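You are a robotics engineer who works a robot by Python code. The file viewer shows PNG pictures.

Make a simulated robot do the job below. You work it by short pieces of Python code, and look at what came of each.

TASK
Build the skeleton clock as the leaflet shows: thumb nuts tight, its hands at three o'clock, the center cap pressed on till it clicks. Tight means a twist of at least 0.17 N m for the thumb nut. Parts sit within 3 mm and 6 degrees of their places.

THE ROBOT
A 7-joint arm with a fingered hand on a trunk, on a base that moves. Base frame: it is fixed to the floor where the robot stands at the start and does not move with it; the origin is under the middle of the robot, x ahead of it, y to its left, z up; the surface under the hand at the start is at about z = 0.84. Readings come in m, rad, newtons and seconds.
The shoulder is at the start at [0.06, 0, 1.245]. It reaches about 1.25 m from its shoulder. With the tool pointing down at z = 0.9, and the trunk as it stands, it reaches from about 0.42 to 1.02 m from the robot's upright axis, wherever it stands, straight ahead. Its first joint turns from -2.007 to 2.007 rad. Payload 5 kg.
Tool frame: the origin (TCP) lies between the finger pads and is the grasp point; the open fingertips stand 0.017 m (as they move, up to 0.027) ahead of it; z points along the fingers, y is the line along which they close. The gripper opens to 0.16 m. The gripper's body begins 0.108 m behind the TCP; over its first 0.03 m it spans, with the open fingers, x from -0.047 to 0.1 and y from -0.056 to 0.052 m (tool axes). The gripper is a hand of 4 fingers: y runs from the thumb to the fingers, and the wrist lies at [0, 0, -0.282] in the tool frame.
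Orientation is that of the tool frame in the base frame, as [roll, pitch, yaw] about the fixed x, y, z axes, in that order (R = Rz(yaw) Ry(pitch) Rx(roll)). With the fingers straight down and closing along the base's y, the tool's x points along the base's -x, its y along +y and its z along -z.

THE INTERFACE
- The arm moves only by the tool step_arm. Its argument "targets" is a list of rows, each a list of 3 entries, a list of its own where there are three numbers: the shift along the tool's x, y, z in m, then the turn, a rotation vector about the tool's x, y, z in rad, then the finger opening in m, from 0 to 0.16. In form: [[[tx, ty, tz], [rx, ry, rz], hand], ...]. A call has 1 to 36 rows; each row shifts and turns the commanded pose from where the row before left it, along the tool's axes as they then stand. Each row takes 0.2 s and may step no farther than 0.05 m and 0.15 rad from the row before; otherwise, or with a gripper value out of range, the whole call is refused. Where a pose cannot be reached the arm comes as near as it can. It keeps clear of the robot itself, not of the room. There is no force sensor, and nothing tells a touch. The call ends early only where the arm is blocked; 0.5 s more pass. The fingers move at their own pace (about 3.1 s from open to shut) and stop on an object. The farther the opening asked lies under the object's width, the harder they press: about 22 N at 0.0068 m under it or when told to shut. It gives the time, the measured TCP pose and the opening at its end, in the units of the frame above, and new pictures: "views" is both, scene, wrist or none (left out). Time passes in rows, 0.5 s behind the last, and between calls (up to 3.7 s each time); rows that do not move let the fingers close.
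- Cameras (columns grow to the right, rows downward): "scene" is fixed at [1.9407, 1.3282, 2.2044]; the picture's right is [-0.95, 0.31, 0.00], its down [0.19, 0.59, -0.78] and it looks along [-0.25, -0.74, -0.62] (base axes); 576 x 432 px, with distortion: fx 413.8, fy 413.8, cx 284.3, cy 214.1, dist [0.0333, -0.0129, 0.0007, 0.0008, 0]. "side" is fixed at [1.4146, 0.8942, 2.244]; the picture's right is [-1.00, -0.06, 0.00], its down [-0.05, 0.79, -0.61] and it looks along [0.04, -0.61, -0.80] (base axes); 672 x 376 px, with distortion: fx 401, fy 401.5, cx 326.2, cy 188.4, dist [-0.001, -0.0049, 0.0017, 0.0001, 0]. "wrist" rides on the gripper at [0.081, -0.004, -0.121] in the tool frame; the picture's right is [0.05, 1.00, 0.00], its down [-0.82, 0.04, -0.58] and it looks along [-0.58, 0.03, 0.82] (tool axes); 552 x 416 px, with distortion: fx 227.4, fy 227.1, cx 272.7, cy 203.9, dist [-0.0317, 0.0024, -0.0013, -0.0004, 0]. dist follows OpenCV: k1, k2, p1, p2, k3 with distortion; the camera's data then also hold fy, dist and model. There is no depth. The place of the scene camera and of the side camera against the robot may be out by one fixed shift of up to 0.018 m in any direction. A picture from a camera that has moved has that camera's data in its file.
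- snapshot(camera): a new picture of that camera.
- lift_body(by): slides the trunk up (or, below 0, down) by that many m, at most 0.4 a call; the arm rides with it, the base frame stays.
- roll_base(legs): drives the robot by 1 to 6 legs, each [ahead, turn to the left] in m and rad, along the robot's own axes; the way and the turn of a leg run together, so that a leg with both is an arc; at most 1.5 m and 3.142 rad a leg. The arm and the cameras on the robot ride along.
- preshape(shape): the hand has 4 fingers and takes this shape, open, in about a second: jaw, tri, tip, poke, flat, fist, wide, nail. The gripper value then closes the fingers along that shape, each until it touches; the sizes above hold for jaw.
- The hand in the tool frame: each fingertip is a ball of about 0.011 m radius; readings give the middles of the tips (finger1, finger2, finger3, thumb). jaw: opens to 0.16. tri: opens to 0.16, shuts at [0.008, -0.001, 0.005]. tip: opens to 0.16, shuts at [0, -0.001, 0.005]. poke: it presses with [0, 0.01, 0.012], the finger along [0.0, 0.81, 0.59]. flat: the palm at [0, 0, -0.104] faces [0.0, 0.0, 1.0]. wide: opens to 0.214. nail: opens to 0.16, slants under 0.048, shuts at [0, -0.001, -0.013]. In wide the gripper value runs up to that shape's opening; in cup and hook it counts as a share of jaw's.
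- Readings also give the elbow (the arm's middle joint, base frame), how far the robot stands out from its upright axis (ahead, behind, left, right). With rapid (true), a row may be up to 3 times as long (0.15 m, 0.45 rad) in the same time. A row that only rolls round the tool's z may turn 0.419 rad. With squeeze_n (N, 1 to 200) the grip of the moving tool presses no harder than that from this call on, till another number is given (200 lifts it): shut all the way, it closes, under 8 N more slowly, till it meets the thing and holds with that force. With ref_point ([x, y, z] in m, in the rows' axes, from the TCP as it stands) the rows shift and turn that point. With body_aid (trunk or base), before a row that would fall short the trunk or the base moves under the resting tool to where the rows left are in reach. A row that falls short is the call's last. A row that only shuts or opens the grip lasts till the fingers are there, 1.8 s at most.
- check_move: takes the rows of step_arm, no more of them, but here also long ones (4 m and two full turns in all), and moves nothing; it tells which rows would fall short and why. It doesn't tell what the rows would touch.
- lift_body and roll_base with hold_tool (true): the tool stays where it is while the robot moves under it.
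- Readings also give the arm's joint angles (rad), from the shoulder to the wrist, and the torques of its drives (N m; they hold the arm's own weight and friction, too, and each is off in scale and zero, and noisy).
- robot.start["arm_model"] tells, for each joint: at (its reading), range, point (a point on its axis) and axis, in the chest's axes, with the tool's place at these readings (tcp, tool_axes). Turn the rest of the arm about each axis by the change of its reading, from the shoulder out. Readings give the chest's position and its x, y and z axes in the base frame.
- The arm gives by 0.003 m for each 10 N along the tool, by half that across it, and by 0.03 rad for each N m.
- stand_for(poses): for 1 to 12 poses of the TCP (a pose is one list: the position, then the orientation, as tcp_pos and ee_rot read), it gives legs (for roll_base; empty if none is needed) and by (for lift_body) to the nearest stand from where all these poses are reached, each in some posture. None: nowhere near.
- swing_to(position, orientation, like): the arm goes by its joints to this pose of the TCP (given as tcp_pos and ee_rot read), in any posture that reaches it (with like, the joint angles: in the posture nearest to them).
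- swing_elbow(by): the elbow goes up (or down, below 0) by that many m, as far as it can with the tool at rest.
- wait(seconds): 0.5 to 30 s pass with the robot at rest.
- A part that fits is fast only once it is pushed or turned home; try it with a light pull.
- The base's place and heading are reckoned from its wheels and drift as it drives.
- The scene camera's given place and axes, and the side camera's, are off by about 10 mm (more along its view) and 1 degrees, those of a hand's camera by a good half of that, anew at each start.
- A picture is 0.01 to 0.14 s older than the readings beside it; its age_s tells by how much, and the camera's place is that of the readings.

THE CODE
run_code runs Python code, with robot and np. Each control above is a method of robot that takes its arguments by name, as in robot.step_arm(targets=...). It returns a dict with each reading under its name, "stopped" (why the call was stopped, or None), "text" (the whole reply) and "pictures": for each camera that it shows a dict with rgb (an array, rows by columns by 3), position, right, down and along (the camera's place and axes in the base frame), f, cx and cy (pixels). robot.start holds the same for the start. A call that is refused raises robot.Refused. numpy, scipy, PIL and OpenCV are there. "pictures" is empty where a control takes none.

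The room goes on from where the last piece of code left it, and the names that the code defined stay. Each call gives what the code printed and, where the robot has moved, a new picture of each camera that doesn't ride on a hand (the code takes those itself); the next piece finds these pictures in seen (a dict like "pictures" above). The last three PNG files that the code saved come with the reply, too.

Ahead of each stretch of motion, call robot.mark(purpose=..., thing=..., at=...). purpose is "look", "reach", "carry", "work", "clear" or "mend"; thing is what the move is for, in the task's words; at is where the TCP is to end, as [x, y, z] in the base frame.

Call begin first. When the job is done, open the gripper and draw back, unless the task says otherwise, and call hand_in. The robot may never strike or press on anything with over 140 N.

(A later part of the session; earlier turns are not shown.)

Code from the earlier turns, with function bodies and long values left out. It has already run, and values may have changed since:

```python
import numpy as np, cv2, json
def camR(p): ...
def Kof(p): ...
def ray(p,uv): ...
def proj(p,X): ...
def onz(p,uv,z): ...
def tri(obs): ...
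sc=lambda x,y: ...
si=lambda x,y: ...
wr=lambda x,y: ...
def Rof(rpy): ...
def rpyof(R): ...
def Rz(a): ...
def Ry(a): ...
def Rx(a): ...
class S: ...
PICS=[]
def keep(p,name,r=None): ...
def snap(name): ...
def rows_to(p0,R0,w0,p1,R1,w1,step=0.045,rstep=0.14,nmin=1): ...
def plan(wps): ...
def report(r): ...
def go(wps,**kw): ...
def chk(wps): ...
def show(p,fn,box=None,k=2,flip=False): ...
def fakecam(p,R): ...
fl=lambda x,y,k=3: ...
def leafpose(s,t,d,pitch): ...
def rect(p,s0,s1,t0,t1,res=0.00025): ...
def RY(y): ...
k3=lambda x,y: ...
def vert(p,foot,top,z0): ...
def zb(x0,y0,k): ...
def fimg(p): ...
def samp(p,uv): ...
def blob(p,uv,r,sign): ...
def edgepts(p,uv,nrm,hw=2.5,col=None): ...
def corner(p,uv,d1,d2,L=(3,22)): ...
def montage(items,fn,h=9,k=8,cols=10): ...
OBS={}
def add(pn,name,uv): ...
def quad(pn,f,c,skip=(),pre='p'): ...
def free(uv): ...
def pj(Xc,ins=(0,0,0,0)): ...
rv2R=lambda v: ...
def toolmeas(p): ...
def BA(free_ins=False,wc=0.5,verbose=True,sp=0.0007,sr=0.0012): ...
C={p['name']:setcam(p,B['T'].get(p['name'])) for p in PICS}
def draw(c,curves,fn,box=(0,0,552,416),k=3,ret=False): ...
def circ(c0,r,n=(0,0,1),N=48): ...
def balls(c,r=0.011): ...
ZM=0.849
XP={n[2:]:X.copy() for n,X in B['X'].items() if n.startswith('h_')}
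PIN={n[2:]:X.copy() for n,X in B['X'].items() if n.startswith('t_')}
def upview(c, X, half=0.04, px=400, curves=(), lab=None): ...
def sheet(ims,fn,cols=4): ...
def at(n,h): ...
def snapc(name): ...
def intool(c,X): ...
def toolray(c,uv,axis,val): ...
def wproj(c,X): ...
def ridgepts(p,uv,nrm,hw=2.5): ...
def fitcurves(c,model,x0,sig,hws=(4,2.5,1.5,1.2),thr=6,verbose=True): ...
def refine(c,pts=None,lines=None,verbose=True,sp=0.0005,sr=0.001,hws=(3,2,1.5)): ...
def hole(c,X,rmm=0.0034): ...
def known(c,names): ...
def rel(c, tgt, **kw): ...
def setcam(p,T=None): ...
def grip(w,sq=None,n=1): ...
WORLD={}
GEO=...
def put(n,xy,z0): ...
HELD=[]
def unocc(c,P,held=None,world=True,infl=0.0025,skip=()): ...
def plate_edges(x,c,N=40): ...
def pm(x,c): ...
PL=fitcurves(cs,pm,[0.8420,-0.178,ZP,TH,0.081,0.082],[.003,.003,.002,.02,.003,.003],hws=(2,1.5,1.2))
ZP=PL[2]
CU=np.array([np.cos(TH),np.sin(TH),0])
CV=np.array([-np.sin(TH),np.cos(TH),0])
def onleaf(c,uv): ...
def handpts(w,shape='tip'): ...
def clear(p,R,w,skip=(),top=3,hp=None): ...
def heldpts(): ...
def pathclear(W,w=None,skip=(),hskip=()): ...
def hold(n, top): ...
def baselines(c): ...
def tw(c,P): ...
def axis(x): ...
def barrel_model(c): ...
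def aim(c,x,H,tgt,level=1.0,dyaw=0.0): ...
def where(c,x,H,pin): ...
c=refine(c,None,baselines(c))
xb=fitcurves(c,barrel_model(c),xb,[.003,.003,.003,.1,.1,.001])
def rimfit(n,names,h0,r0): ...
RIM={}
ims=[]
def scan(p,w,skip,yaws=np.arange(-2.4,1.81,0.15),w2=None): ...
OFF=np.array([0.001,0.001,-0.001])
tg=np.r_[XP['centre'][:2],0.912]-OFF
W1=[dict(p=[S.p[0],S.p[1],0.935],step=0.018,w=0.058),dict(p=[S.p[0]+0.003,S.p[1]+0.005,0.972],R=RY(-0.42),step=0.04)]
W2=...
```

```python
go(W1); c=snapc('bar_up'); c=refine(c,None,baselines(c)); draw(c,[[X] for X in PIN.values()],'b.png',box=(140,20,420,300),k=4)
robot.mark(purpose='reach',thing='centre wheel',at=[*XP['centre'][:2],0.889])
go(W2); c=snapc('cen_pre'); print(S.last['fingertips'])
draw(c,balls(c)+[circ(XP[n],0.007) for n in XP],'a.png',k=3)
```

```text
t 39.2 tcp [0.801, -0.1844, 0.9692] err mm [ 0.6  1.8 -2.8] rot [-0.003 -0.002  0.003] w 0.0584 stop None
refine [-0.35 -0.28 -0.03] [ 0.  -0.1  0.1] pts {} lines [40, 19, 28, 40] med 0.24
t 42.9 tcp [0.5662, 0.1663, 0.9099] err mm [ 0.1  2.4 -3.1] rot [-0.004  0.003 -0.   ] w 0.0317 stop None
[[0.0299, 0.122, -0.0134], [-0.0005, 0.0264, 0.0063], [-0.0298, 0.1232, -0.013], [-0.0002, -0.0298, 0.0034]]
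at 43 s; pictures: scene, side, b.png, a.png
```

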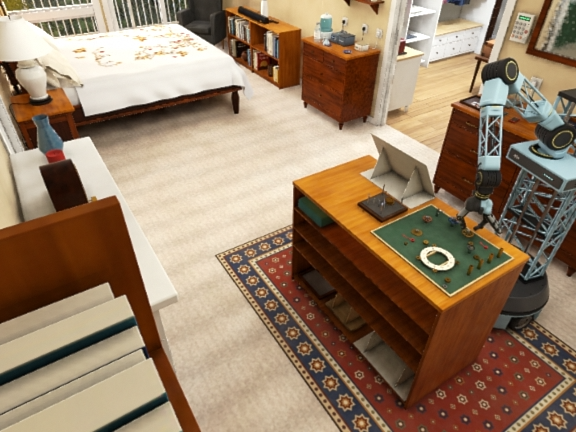

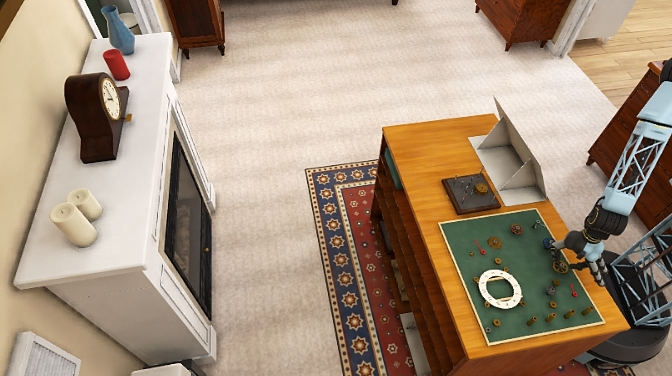

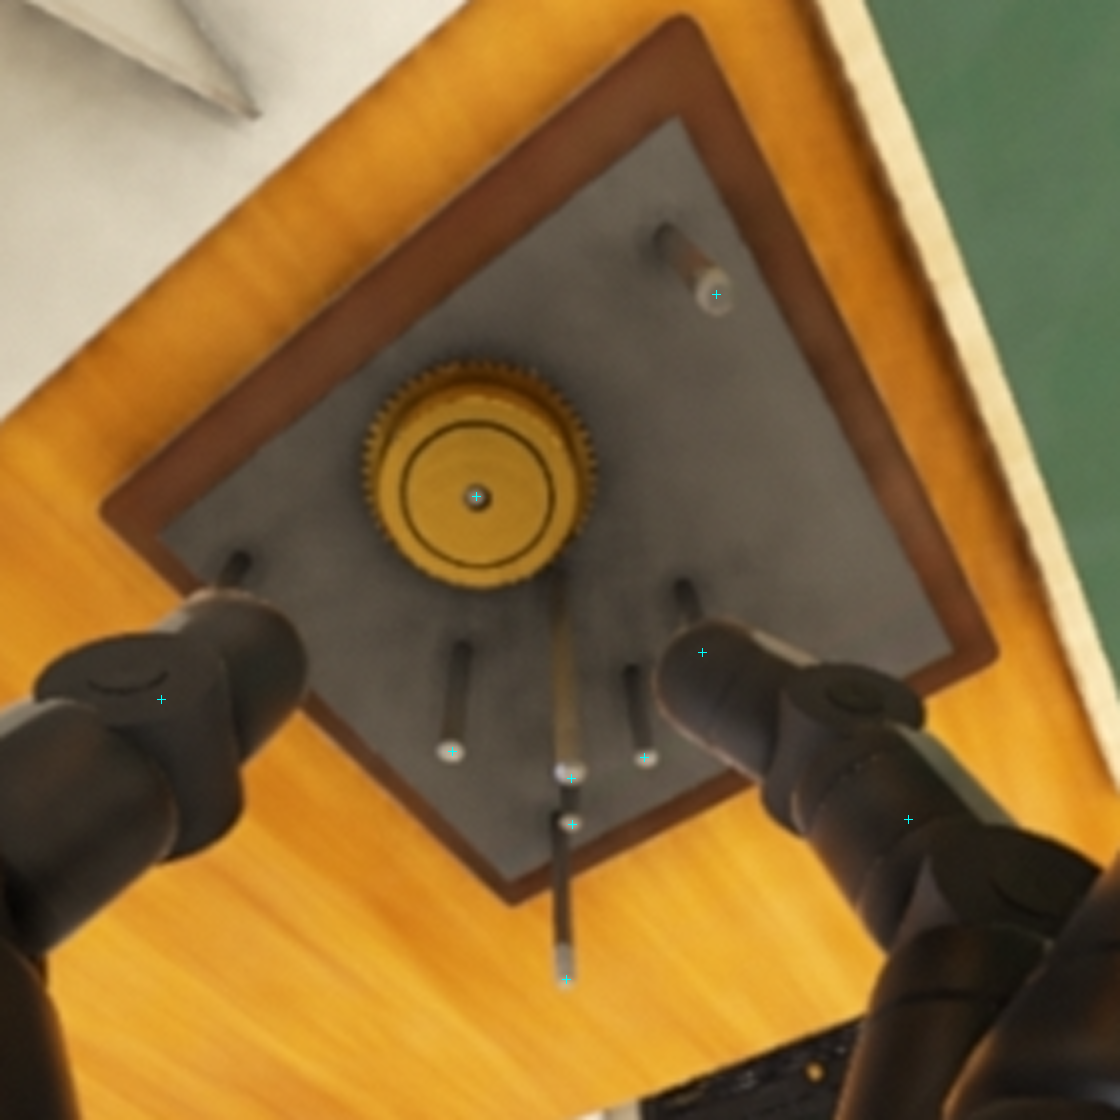

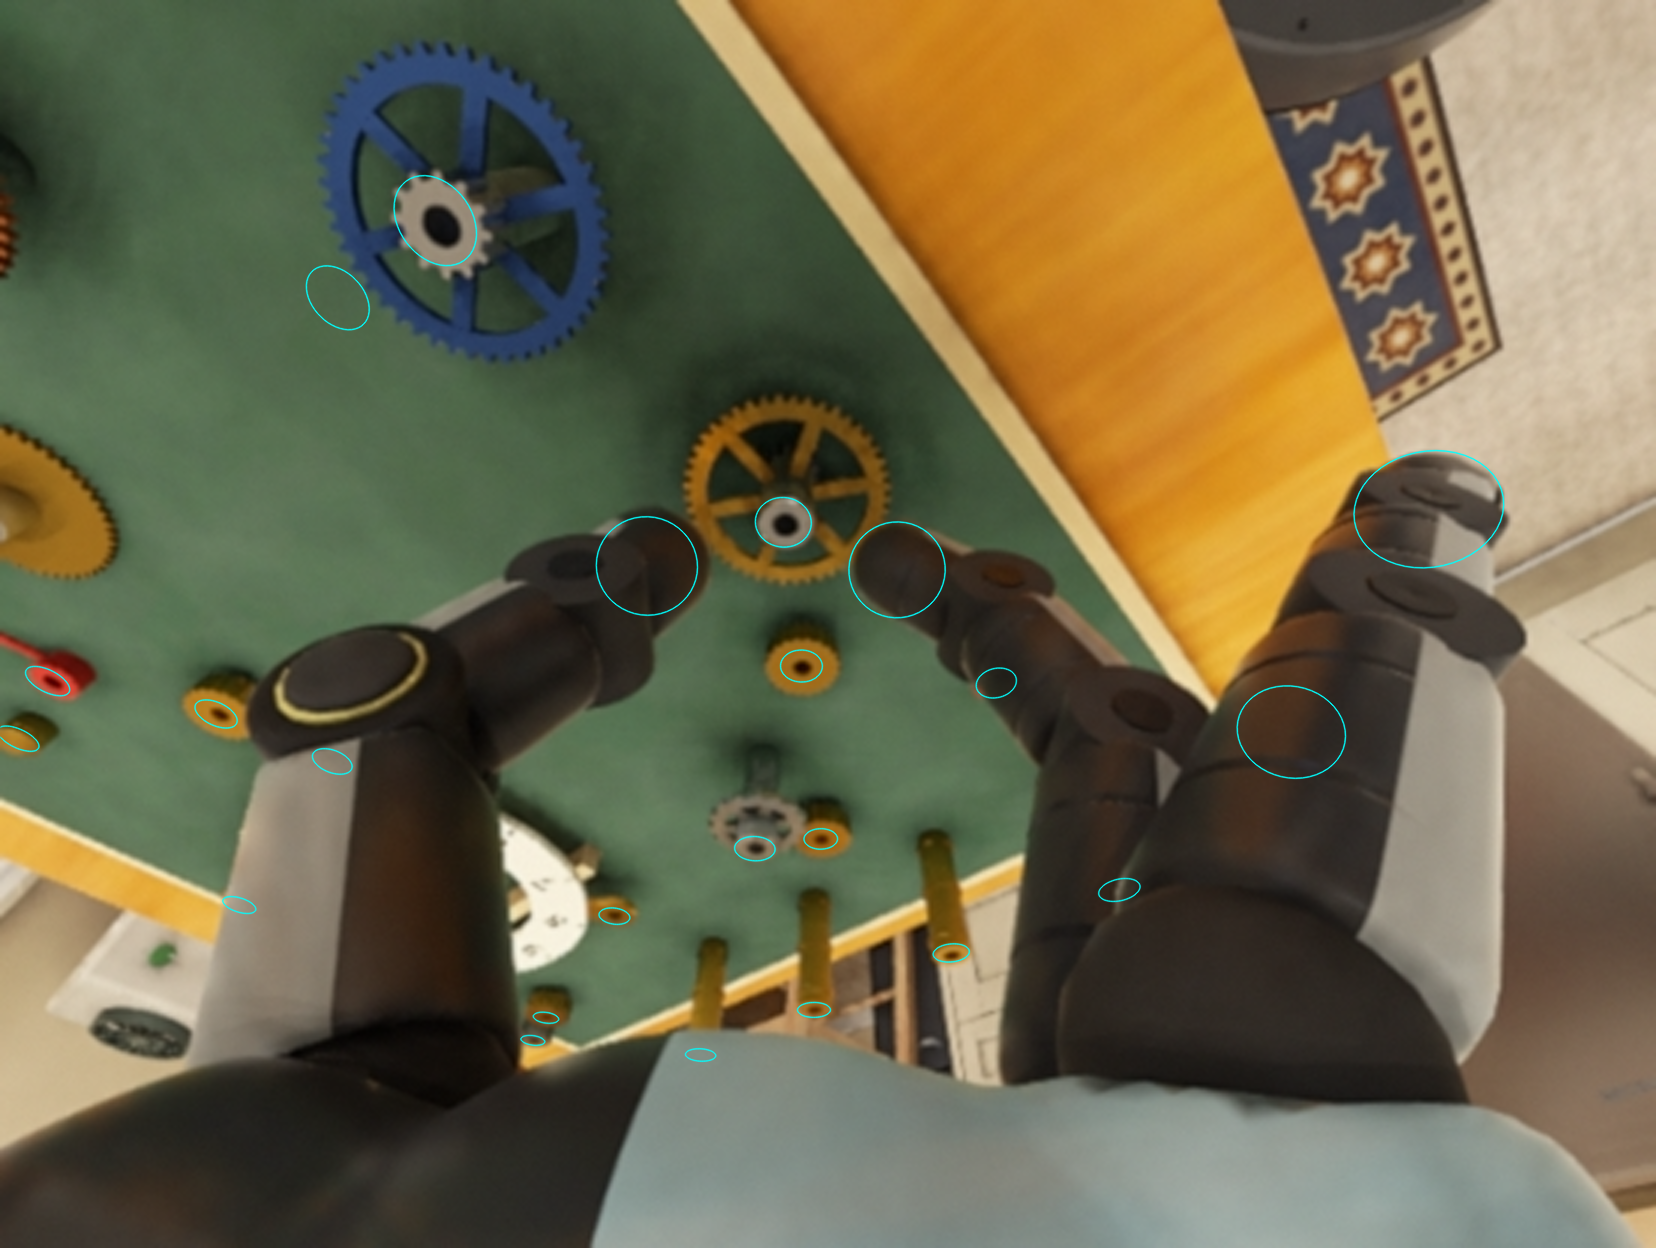

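```python
def hole(c,X,r=0.0048,sign=-1):
    X=np.array(X,float); g=np.linspace(-r,r,33); dx,dy=np.meshgrid(g,g); m=np.hypot(dx,dy)<=r
    for it in range(7):
        I=samp(c,wproj(c,np.c_[X[0]+dx.ravel(),X[1]+dy.ravel(),np.full(dx.size,X[2])]).reshape(33,33,2)).mean(-1)*sign
        lo=np.percentile(I[m],20); hi=I[m].max(); w=np.clip((I-(lo+0.4*(hi-lo)))/(0.3*(hi-lo)),0,1)*m
        X[:2]+=[(w*dx).sum()/w.sum(),(w*dy).sum()/w.sum()]
    return wproj(c,X)[0]
new={'cen_pre':['blue','centre','nut1','esc','nut2','pil1','pil2','nut3','mhand','dBL'],'bar_pre':['centre','copper','hourw','dBR'],'bar_pre4':['centre','anchor','copper','hourw','nut3'],'bar_down':['copper','nut3']}
it=[]
for pn,ns in new.items():
    for n in ns:
        uv=hole(C[pn],XP[n]); add(pn,'h_'+n,uv); it.append((pn+' '+n,C[pn],uv))
for pn in ['bar_up','bar_hover','bar_low','bar_in']:
    cc=C[pn]
    K=plate_edges(PL,cc)
for pn,ns in {'bar_up':['minute','esc','anchor'],'bar_low':['minute','third'],'bar_hover':['esc']}.items():
    for n in ns:
        uv=blob(C[pn],wproj(C[pn],PIN[n])[0],4,1); add(pn,'t_'+n,uv); it.append((pn+' '+n,C[pn],uv))
def plate_corner_obs(pn,which):
    cc=C[pn]; cx,cy,z,th,hu,hv=PL; o=np.array([cx,cy,z]); K=dict(BL=o-CU*hu+CV*hv,TL=o+CU*hu+CV*hv,TR=o+CU*hu-CV*hv,BR=o-CU*hu-CV*hv); ns=list(K)
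    for n in which:
        i=ns.index(n); uv=corner(cc,wproj(cc,K[n])[0],wproj(cc,K[ns[i-1]])[0],wproj(cc,K[ns[(i+1)%4]])[0],L=(3,18)); add(pn,'p'+n,uv); it.append((pn+' p'+n,cc,uv))
plate_corner_obs('bar_up',['BL','TR']); plate_corner_obs('bar_hover',['BL','TL']); plate_corner_obs('bar_low',['BL','TR'])
montage(it,'a.png',h=10,k=7,cols=11)
for p in PICS: p.pop('fl',None)
B=BA()
```

```text
cost 83.96434303790863 he [ 3.5377  7.4362 -5.5939 12.82   -2.7807 -6.1594] sd [0.4991 0.4557 1.1145 1.2475 1.13   1.1674] ins [-0. -0.  0.  0.] rms 0.26897351132803304
start   vs cam [-0.3 -0.4 -0.1] [ 0.2 -0.2  0.2] vs read [-0.2  0.9 -0.3] [-0.2  0.9  0.3] vs cmd [-0.2  0.9 -0.3]
way1    vs cam [ 0.3 -1.2  0.2] [-1.  -0.5  0.7] vs read [ 0.2 -0.6  0.3] [0.4 0.2 0.2] vs cmd [ 1.1  1.5 -0.4]
way2    vs cam [0.  2.3 0.7] [ 1.5  0.4 -0.3] vs read [-0.   0.5  0.6] [ 0.6 -1.5 -0. ] vs cmd [ 0.6 -0.  -1.4]
leaf1   vs cam [1.2 0.5 1.3] [ 1.5 -0.5 -0.1] vs read [-0.7 -0.6  0.4] [-1.1  0.  -0.8] vs cmd [ 2.4  0.6 -1. ]
leaf2   vs cam [-0.6 -0.5 -0.1] [ 0.2 -0.7  0.4] vs read [-0.5  0.3  0. ] [ 0.2  0.9 -0.5] vs cmd [ 2.5  2.9 -0.4]
leaf3   vs cam [-0.2  0.2  0.3] [-0.7 -0.   1.1] vs read [ 0.5  0.1 -0.8] [ 0.3 -0.3 -1.2] vs cmd [ 0.2  0.9 -2.3]
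leaf4   vs cam [-0.7 -0.1 -0.6] [-0.7 -0.7  0.4] vs read [ 0.8 -0.3 -0.3] [ 0.1  0.7 -0.4] vs cmd [ 1.4  0.2 -2.2]
base1   vs cam [-0.1  0.3 -0.5] [ 0.5 -0.9  0.4] vs read [0.3 0.7 0.1] [ 0.1  0.6 -1.9] vs cmd [ 2.8  1.  -0.5]
base2   vs cam [ 0.1  0.7 -0. ] [0.2 0.6 0.3] vs read [ 0.1 -0.7  1.4] [-0.6  2.1 -1.2] vs cmd [ 3.   1.6 -1.3]
base3   vs cam [ 0.1 -0.4  0.1] [ 0.9 -0.2 -1.3] vs read [-0.3 -0.2 -0. ] [-0.6 -1.4  1.5] vs cmd [ 0.1  0.3 -1.3]
mat1    vs cam [ 1.2 -0.9  0.5] [-0.1  1.  -0.5] vs read [-0.5  1.5 -0. ] [ 0.5 -0.3 -0.5] vs cmd [ 0.8  1.1 -1.8]
bar_pre vs cam [-0.1 -0.7 -0.2] [-0.1  0.2 -0.1] vs read [-0.7  0.7 -0.4] [-0.5 -0.2  0.2] vs cmd [ 1.9 -0.2 -0.8]
bar_pre4 vs cam [-0.2  0.3 -0.3] [-0.3  0.8 -0. ] vs read [-0.5 -0.4 -0.7] [ 0.3 -0.2  0. ] vs cmd [ 1.5  1.5 -0.5]
bar_down vs cam [0.4 0.4 0.6] [0.5 2.  0.2] vs read [ 0.3 -0.2 -0.2] [-0.3 -2.4 -0.5] vs cmd [ 0.9  0.7 -0.6]
bar_hover vs cam [ 1.2  0.8 -0.6] [ 0.1  0.7 -0.7] vs read [-1.  -0.9  0.6] [ 0.2 -1.   0.7] vs cmd [ 0.1  1.6 -1.6]
bar_low vs cam [ 0.7  0.3 -1.2] [-0.3  1.2  1.2] vs read [-0.5 -0.  -1.3] [-0.9 -1.4  0.4] vs cmd [-1.9  3.1 -1.7]
bar_up  vs cam [ 0.3 -1.3 -0.9] [-0.4 -0.7 -0. ] vs read [-0.7  0.9  0.3] [0.5 0.8 0.6] vs cmd [-0.1  2.7 -2.5]
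cen_pre vs cam [-1.   0.9 -0. ] [-1.1  0.2  0.2] vs read [ 0.9 -1.8  1.3] [ 0.4 -0.7  0.8] vs cmd [ 1.   0.7 -1.8]
[(('base3', 't_ctr'), [-0.7, -0.2]), (('way1', 'h_pil1'), [-0.0, 1.2]), (('cen_pre', 'h_pil1'), [5.0, -0.1]), (('bar_low', 't_third'), [1.9, -1.2])]
at 43 s; pictures: a.png
```

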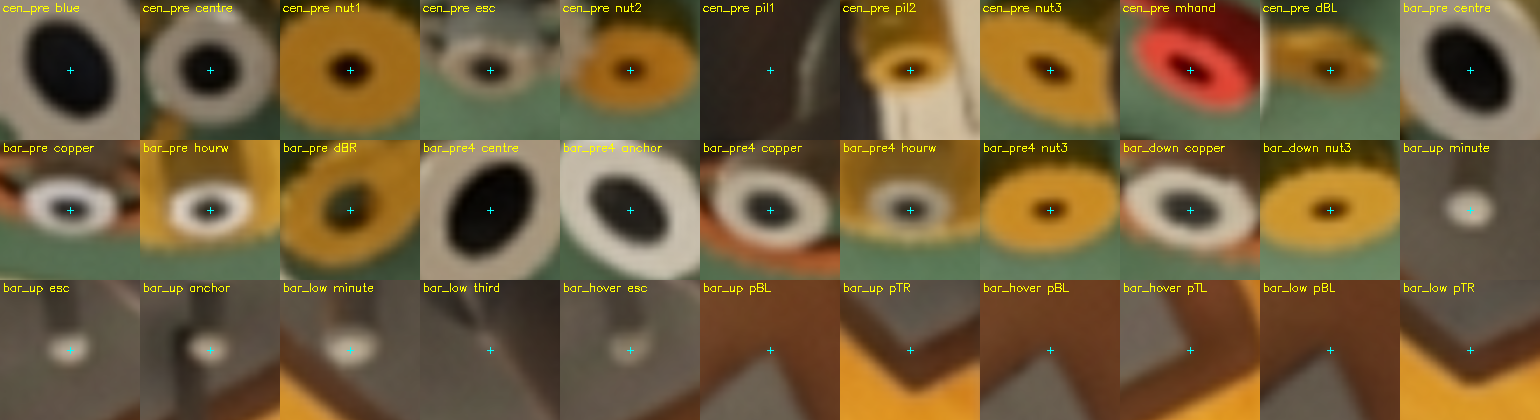

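```python
for k in [('cen_pre','h_pil1'),('bar_low','t_third')]: OBS.pop(k)
B=BA(verbose=False); HE=B
for p in PICS: C[p['name']]=setcam(p,B['T'].get(p['name'],C[p['name']]['T']))
for n,X in B['X'].items():
    if n.startswith('h_') and n!='h_barrel': print(n,np.round((X-XP[n[2:]])*1e3,1),round((X[2]-ZM)*1e3,1)); XP[n[2:]]=X.copy()
    if n.startswith('t_'): print(n,np.round((X-PIN[n[2:]])*1e3,1)); PIN[n[2:]]=X.copy()
print(B['X']['mi1'],B['X']['mi2']); ZM=(B['X']['mi1'][2]+B['X']['mi2'][2])/2
MK={}; PL=fitcurves([C[k] for k in ['base1','base2','base3','bar_up']],pm,PL,[.003,.003,.002,.02,.003,.003],hws=(1.5,1.2)); ZP=PL[2]
c=C['cen_pre']
print(c['T'][0],XP['centre'],intool(c,XP['centre']))
for n,xy,x in [('thDIP',(578,563),0.014),('thPIP',(352,668),0.017),('f2DIP',(1003,574),0.0125),('f2PIP',(1143,710),0.0135)]: print(n,toolray(c,k3(*xy),0,x))
```

```text
h_anchor [0.  0.2 0.2] 44.1
h_blue [0.1 0.2 0.2] 52.3
h_cannon [ 0.2 -0.1  0.4] 9.8
h_centre [0.1 0.2 0.4] 36.4
h_copper [0.  0.2 0.4] 38.2
h_dBL [ 0.2 -0.2  0.4] 16.7
h_dBR [0.2 0.1 0.6] 16.3
h_dTR [-0.1 -0.   0.5] 17.2
h_esc [0.2 0.2 0.2] 44.5
h_hhand [0.2 0.2 0.5] 9.7
h_hourw [0.  0.2 0.4] 15.1
h_mhand [-0.1  0.4  0.4] 9.5
h_nut1 [0.2 0.1 0.6] 13.4
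h_nut2 [0.2 0.1 0.6] 13.4
h_nut3 [0.1 0.2 0.2] 13.2
h_nut4 [ 0.2 -0.1  0.4] 13.3
h_pil1 [0.2 0.  0.7] 56.2
h_pil2 [ 0.1 -0.4  1.6] 53.9
h_pil3 [ 0.1 -0.1  0.7] 54.4
t_anchor [-0.2  0.   0.2]
t_barrel [-0.2  0.2  0.4]
t_ctr [-0.2  0.1  0.4]
t_esc [-0.2  0.3  0.9]
t_minute [-0.3 -0.2  0.8]
t_sBL [-0.1  0.2  0.4]
t_sBR [-0.3  0.2  0.4]
t_sTL [-0.1  0.1  0.4]
t_sTR [-0.2  0.   0.4]
t_third [-0.1  0.1  0.4]
[ 0.5793 -0.1106  0.8493] [ 0.9905 -0.0135  0.8491]
fit [ 0.8413 -0.1778  0.8652  0.2542  0.0809  0.0817] sd [0.     0.     0.0001 0.0005 0.     0.    ] n [36, 33, 38, 40, 37, 33, 37, 11, 40, 33, 32, 35, 40, 19, 28, 40] med px 0.11
[0.5671 0.1646 0.9111] [0.5672 0.1651 0.8854] [-0.0006  0.0002  0.0257]
thDIP [ 0.014  -0.0369 -0.0188]
thPIP [ 0.017  -0.0589 -0.0534]
f2DIP [ 0.0125  0.0438 -0.0145]
f2PIP [ 0.0135  0.0563 -0.053 ]
at 43 s; pictures: none, as the robot has not moved
```

```python
def descend(c,n,z,yoff=0.0003,nn=3,X=None):
    X=onz(c,hole(c,XP[n]),XP[n][2]) if X is None else X; print('part',X,'moved mm',np.round((X-XP[n])*1e3,1))
    return go([rel(c,np.r_[X[:2],z]-c['T'][1]@[0,yoff,0],n=nn)])
descend(c,'centre',0.8888)
c=snapc('cen_down'); c=refine(c,known(c,['centre','blue','nut1','esc']))
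print(c['T'][0],intool(c,XP['centre']))
draw(c,balls(c),'a.png',box=(150,100,400,280),k=5)
```

```text
part [0.5672 0.1651 0.8854] moved mm [-0.  0.  0.]
t 43.9 tcp [0.5672, 0.1663, 0.8888] err mm [ 0.8  2.  -1.9] rot [-0.004  0.003 -0.   ] w 0.0317 stop None
refine [ 0.51 -0.48  1.32] [ 0.2 -0.1  0.3] pts {'centre': [-0.5, -0.1], 'blue': [-0.0, 0.0], 'nut1': [0.1, 0.0], 'esc': [0.0, 0.2]} lines [] med 0.33
[0.5679 0.1649 0.8903] [0.0001 0.0007 0.0049]
at 44 s; pictures: scene, side, a.png
```

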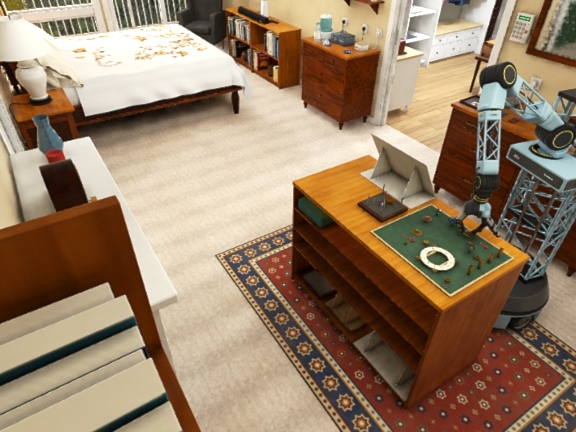

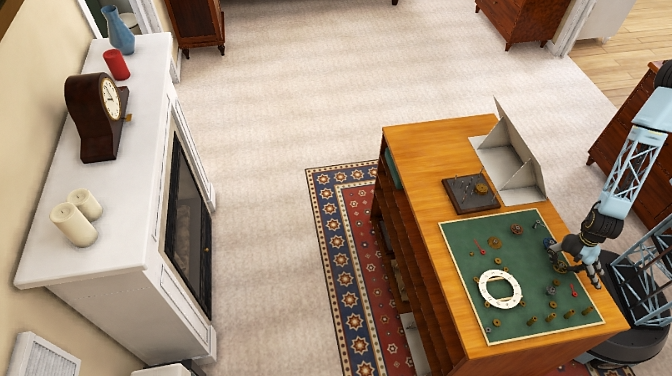

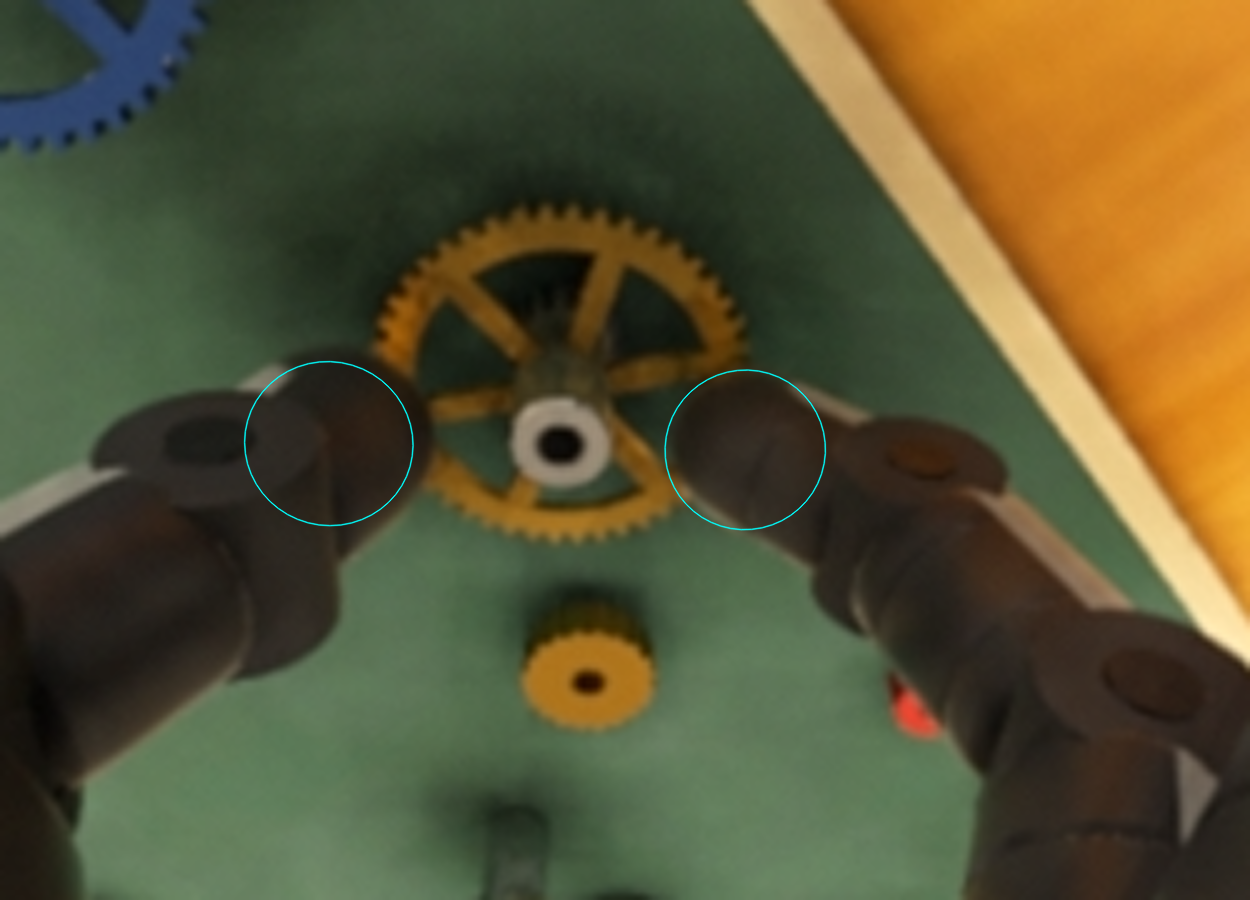

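```python
WH={'centre':dict(H=0.0362,d=0.0147,ri=0.0218,rh=0.0067),'copper':dict(H=0.038,d=0.0102,ri=0.0176,rh=0.0067),'blue':dict(H=0.052,d=0.0102,ri=0.0209,rh=None)}
def wheel_model(c,n,free=False):
    g=WH[n]; MK={}
    def m(x):
        a_=axis(x); d=x[6] if free else g['d']; ri=x[7] if free else g['ri']
        cur=[circ(x[:3]+a_*d,ri,a_,N=90),circ(x[:3],x[5],a_,N=20)]
        if g['rh']: cur.append(circ(x[:3],x[8] if free else g['rh'],a_,N=32))
        cur=[tw(c,P) for P in cur]
        if not MK:
            for i,P in enumerate(cur): MK[i]=unocc(c,P,held=[(x[0],x[1],0.0065 if g['rh'] else 0.008,x[2],x[2]+d)] if i==0 else [],world=False,infl=0.001)
        return [(P,'edge',MK[i]) for i,P in enumerate(cur)]
    return m
def wfit(c,n,x0,free=False,show_=None,sig=(.002,.002,.002,.06,.06,.001)):
    g=WH[n]; x0=list(x0[:6])+([g['d'],g['ri'],g['rh'] or 0.0067] if free else [])
    x=fitcurves(c,wheel_model(c,n,free),x0,list(sig)+([.002,.001,.001] if free else []),hws=(2.5,1.5,1.2,1.0),thr=10)
    if show_:
        uv=wproj(c,tw(c,x[:3]))[0]; draw(c,[P for P,k,m_ in wheel_model(c,n,free)(x)],show_,box=(uv[0]-60,uv[1]-70,uv[0]+60,uv[1]+45),k=8)
    return x
def intool_axis(c): 
    a_=np.array([0,0,-1.])@c['T'][1]; return a_[:2]/a_[2]
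cp_=C['cen_pre']
x=wfit(cp_,'centre',[*intool(cp_,XP['centre']),*intool_axis(cp_),0.0032],free=True,sig=(1e-4,1e-4,1e-4,1e-3,1e-3,.001),show_='a.png')
WH['centre'].update(d=x[6],ri=x[7],rh=x[8])
x0=[*intool(c,XP['centre']),*intool_axis(c),0.0032]; print(np.array(x0))
x=wfit(c,'centre',x0,show_='b.png')
```

```text
fit [-0.0005  0.0003  0.0258 -0.0043  0.0003  0.0032  0.0149  0.0218  0.007 ] sd [0.0001 0.     0.0001 0.001  0.0012 0.0001 0.0002 0.     0.0001] n [84, 21, 33] med px 0.11
[ 0.0001  0.0007  0.0049 -0.0039 -0.0009  0.0032]
fit [ 0.0001  0.001   0.005  -0.0011 -0.0079  0.0031] sd [0.0001 0.0001 0.0003 0.004  0.0062 0.0001] n [58, 21, 33] med px 0.1
at 44 s; pictures: a.png, b.png
```

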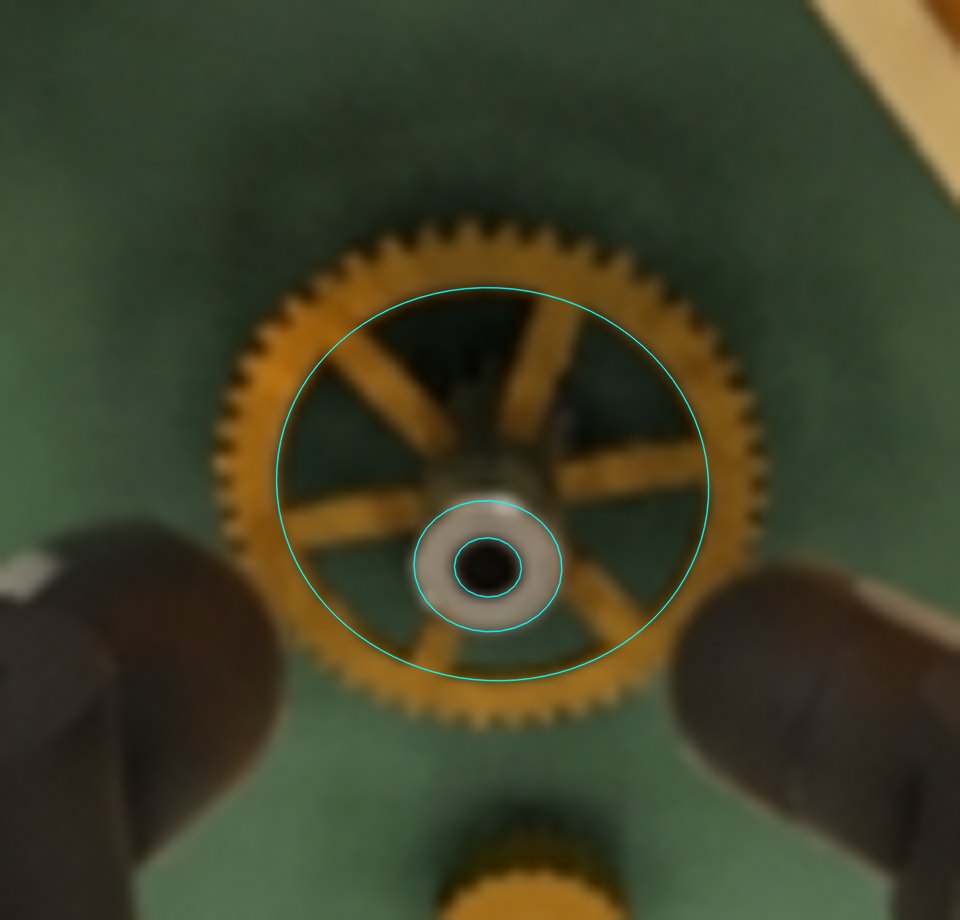

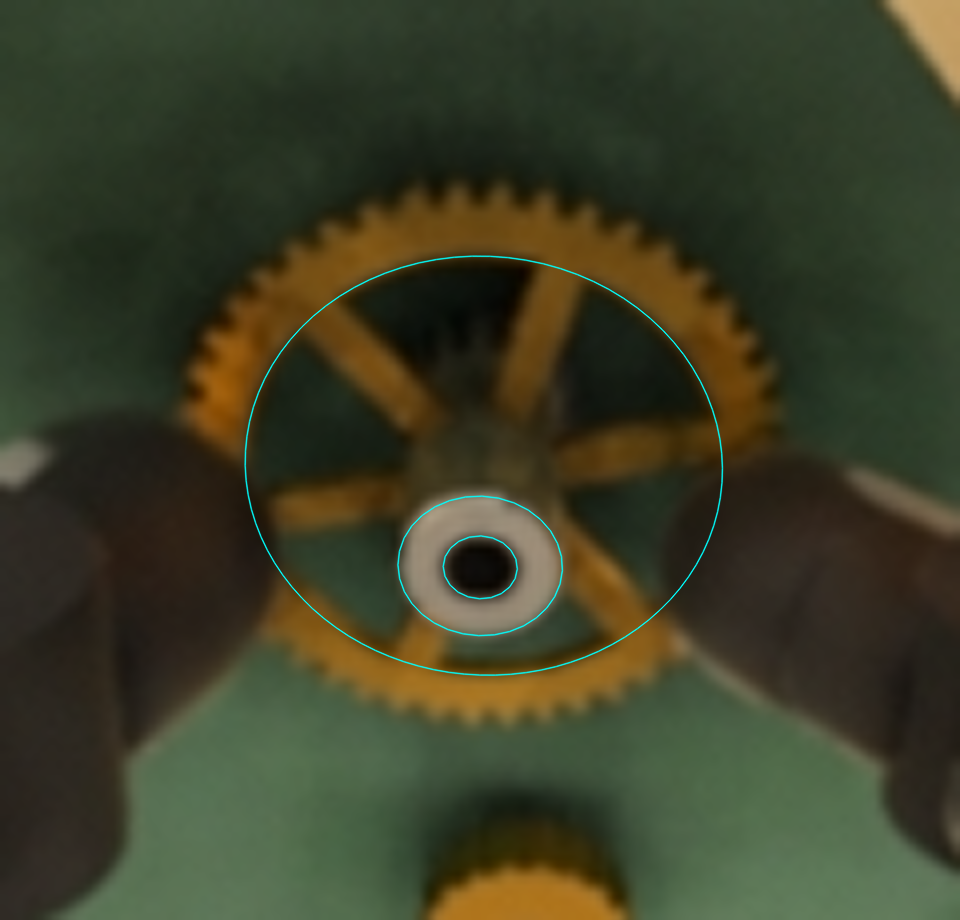

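```python
grip(0.0,6)
c=snapc('cen_grip'); c=refine(c,known(c,['blue','nut1','esc'])); print(c['T'][0])
xc=wfit(c,'centre',x,show_='b.png')
```

```text
t 45.4 tcp [0.5669, 0.1663, 0.8888] err mm [ 0.5  2.  -1.9] rot [-0.004  0.003 -0.   ] w 0.0135 stop None
tips [0.0001, 0.0147, 0.0053] [0.0009, -0.0191, 0.0034]
refine [ 0.42 -0.34  1.38] [ 0.  -0.1  0.1] pts {'blue': [-0.0, 0.0], 'nut1': [-0.0, -0.1], 'esc': [-0.0, 0.1]} lines [] med 0.11
[0.5676 0.165  0.8902]
fit [ 0.0004 -0.0011  0.0044 -0.0129  0.0327  0.0032] sd [0.0001 0.0001 0.0003 0.0043 0.0084 0.0001] n [45, 21, 30] med px 0.11
at 45 s; pictures: scene, side, b.png
```

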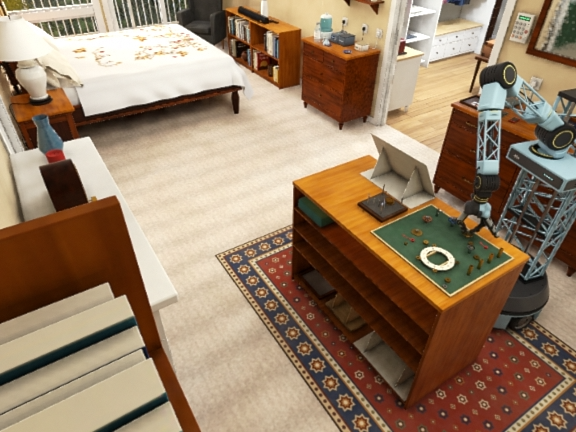

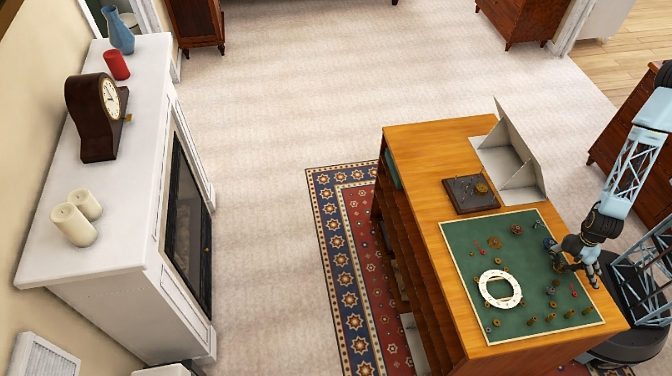

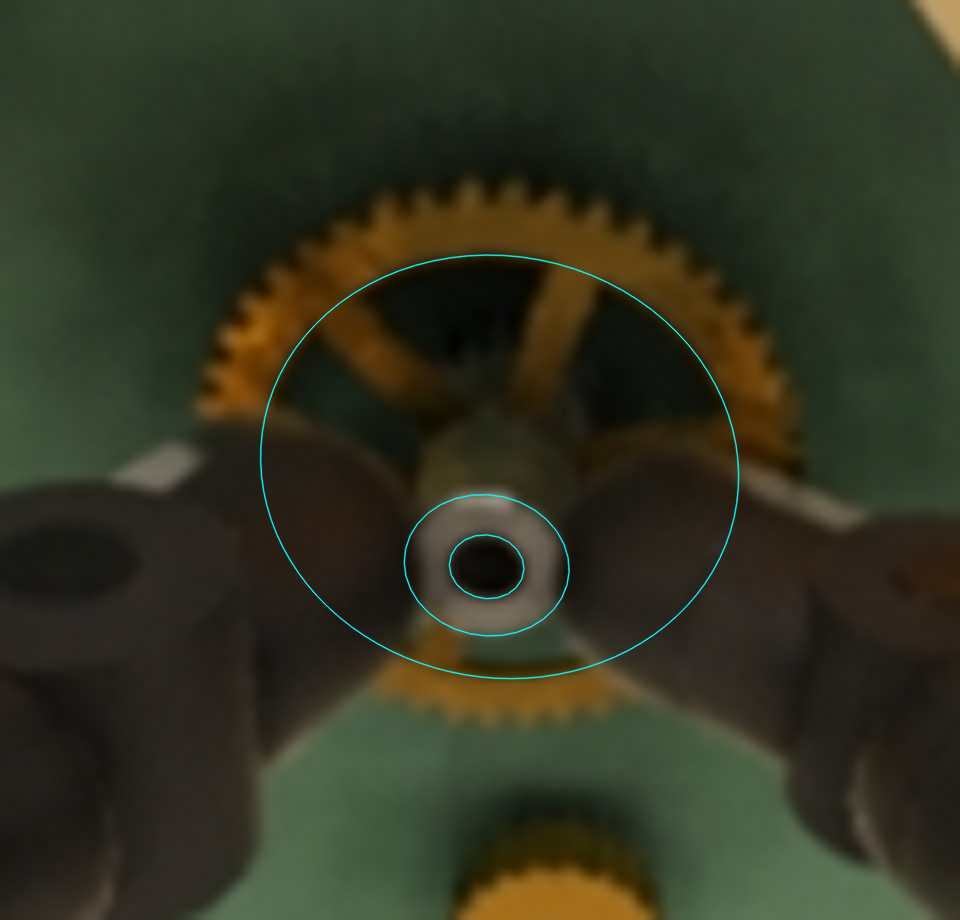

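```python
WORLD.pop('centre'); hold('centre',xc[:3])
for n,X in PIN.items(): WORLD['pin_'+n]=[(X[0],X[1],0.003,ZP,X[2])]
pc=PIN['ctr']
W=[dict(p=S.p+[0,0,0.012],step=0.006),dict(p=S.p+[0.003,0,0.05],step=0.02),dict(p=[0.66,0.09,0.99]),dict(p=[0.81,-0.09,1.025],R=RY(1.1)),dict(p=[pc[0]-0.001,pc[1]-0.001,1.025],step=0.035),dict(p=[pc[0]-0.001,pc[1]-0.001,1.006],step=0.01)]
if pathclear(W)>5:
    robot.mark(purpose='carry',thing='centre wheel',at=[pc[0],pc[1],0.906])
    go(W); c=snapc('cen_hover'); c=refine(c,None,baselines(c))
    xc=wfit(c,'centre',xc,show_='b.png'); where(c,xc,WH['centre']['H'],PIN['ctr'])
    draw(c,plate_edges(PL,c)+[[X] for X in PIN.values()],'a.png',box=(100,0,450,300),k=4)
```

```text
[0.566 0.164 0.903] (36.2, 'blue', 'th0') (30.9, 'nut1', 'held')
[0.569 0.164 0.941] (42.2, 'blue', 'th0') (32.9, 'blue', 'held')
[0.66 0.09 0.99] (54.6, 'blue', 'th0') (38.6, 'blue', 'held')
[ 0.81  -0.09   1.025] (47.0, 'leaflet', 'cam') (70.9, 'pin_sBL', 'held')
[ 0.834 -0.181  1.025] (53.8, 'leaflet', 'f10') (30.1, 'pin_ctr', 'held')
[ 0.834 -0.181  1.006] (36.8, 'pin_ctr', 'f20') (11.3, 'pin_ctr', 'held')
t 49.5 tcp [0.8348, -0.1789, 1.0043] err mm [ 1.   1.7 -1.7] rot [0.    0.005 0.002] w 0.0096 stop None
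refine [-0.    0.41  0.31] [0.4 0.2 0.1] pts {} lines [14, 19, 40, 40] med 0.23
fit [ 0.0002 -0.0008  0.0059  0.0601 -0.0065  0.0033] sd [0.0002 0.0001 0.0003 0.0043 0.0085 0.0001] n [41, 19, 21] med px 0.1
bottom-pin mm [ 0.02 -2.37  8.03] top-pin [ 0.95 -0.36] tilt [-0.026 -0.055] bottom above plate 97.4
at 50 s; pictures: scene, side, b.png, a.png
```

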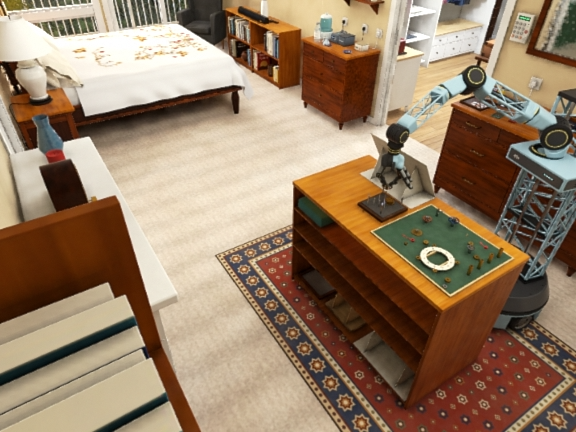

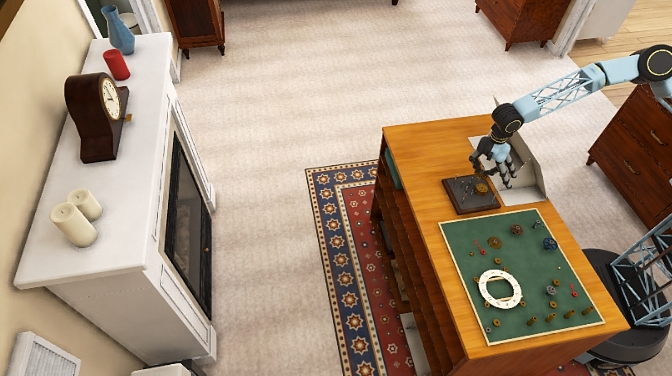

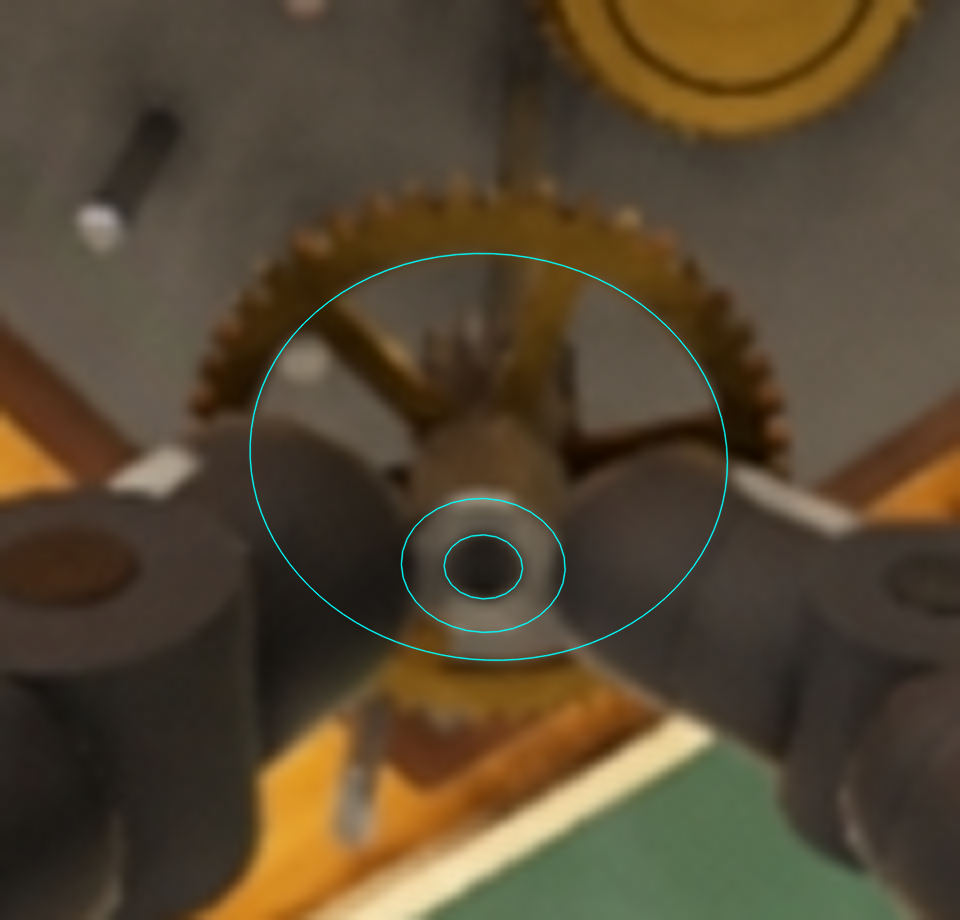

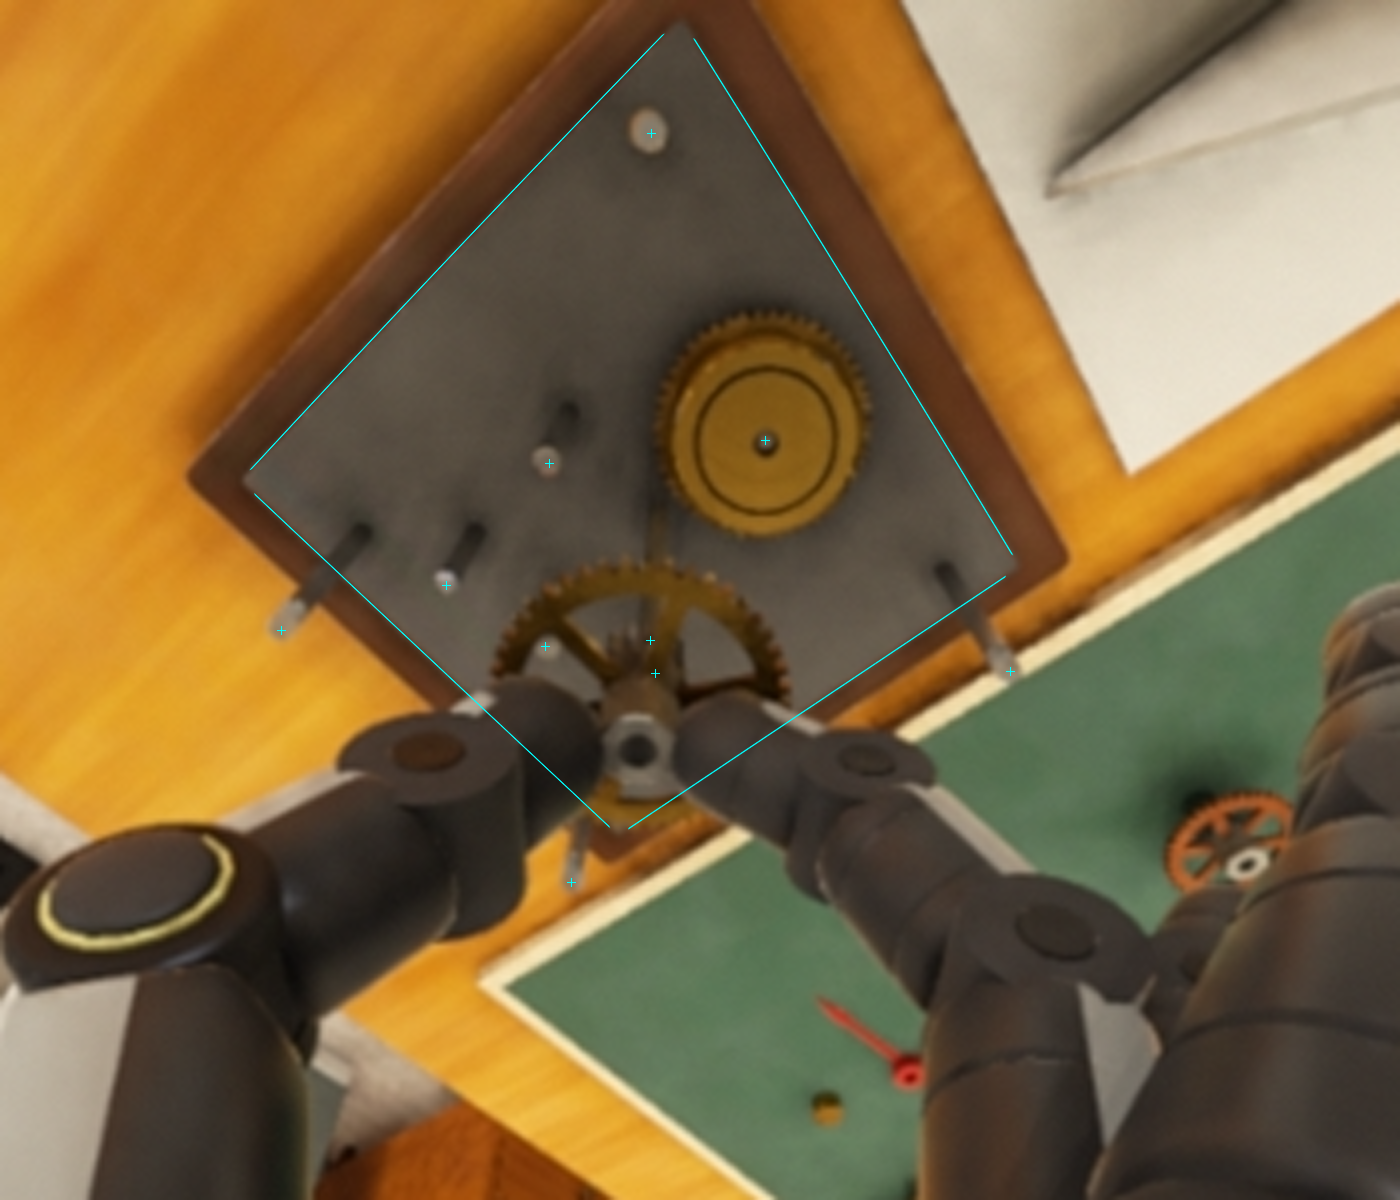

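```python
WH['centre']['col']=(1,0.7,-0.9); WH['copper']['col']=(1,0.1,-0.4); WH['blue']['col']=(-0.5,-0.1,1)
def wheel_model(c,n,free=False):
    g=WH[n]; MK={}
    def m(x):
        a_=axis(x); d=x[6] if free else g['d']; ri=x[7] if free else g['ri']
        cur=[circ(x[:3]+a_*d,ri,a_,N=120),circ(x[:3],x[5],a_,N=20)]
        if g['rh']: cur.append(circ(x[:3],x[8] if free else g['rh'],a_,N=32))
        cur=[tw(c,P) for P in cur]
        if not MK:
            for i,P in enumerate(cur): MK[i]=unocc(c,P,held=[(x[0],x[1],0.0065 if g['rh'] else 0.008,x[2],x[2]+d)] if i==0 else [],world=False,infl=0.0007)
        return [(P,k,MK[i]) for i,(P,k) in enumerate(zip(cur,[g['col'],(1,1,1),(-1,-1,-1)]))]
    return m
x=wfit(cp_,'centre',[*intool(cp_,XP['centre']),*intool_axis(cp_),0.0032],free=True,sig=(1e-4,1e-4,1e-4,1e-3,1e-3,.001)); WH['centre'].update(d=x[6],ri=x[7],rh=x[8])
ims=[]
for nm in ['cen_down','cen_grip','cen_hover']:
    cc=C[nm]; x=wfit(cc,'centre',[0.0003,-0.0005,0.005,0,0,0.0032]); a_=axis(x)
    cur=[P for P,k,m_ in wheel_model(cc,'centre')(x)]+[(tw(cc,circ(x[:3]+a_*0.0362,0.0085,a_)),(255,0,255)),(tw(cc,circ(x[:3]+a_*WH['centre']['d'],0.0278,a_)),(255,0,255))]
    ims+= [draw(cc,[],None,box=(215,135,305,215),k=8,ret=True),draw(cc,cur,None,box=(215,135,305,215),k=8,ret=True)]
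sheet([np.clip(i*1.5,0,255).astype(np.uint8) for i in ims],'a.png',2); xc=x
where(c,xc,WH['centre']['H'],PIN['ctr'])
```

```text
fit [-0.0005  0.0003  0.0258 -0.0043  0.0002  0.0032  0.015   0.0217  0.007 ] sd [0.0001 0.     0.0001 0.001  0.0011 0.0001 0.0002 0.     0.0001] n [104, 21, 33] med px 0.1
fit [ 0.0001  0.001   0.0049 -0.     -0.0048  0.0031] sd [0.0001 0.0001 0.0002 0.0035 0.0057 0.0001] n [71, 21, 33] med px 0.11
fit [ 0.0004 -0.0012  0.0043 -0.0135  0.0331  0.0032] sd [0.0001 0.0001 0.0003 0.0039 0.0073 0.0001] n [59, 21, 27] med px 0.1
fit [ 0.0009 -0.0007  0.0049 -0.0088 -0.0017  0.0032] sd [0.0004 0.0001 0.0007 0.005  0.0174 0.0001] n [16, 20, 20] med px 0.13
bottom-pin mm [ 0.63 -0.65  8.98] top-pin [ 0.59 -0.94] tilt [0.001 0.008] bottom above plate 98.3
at 50 s; pictures: a.png
```

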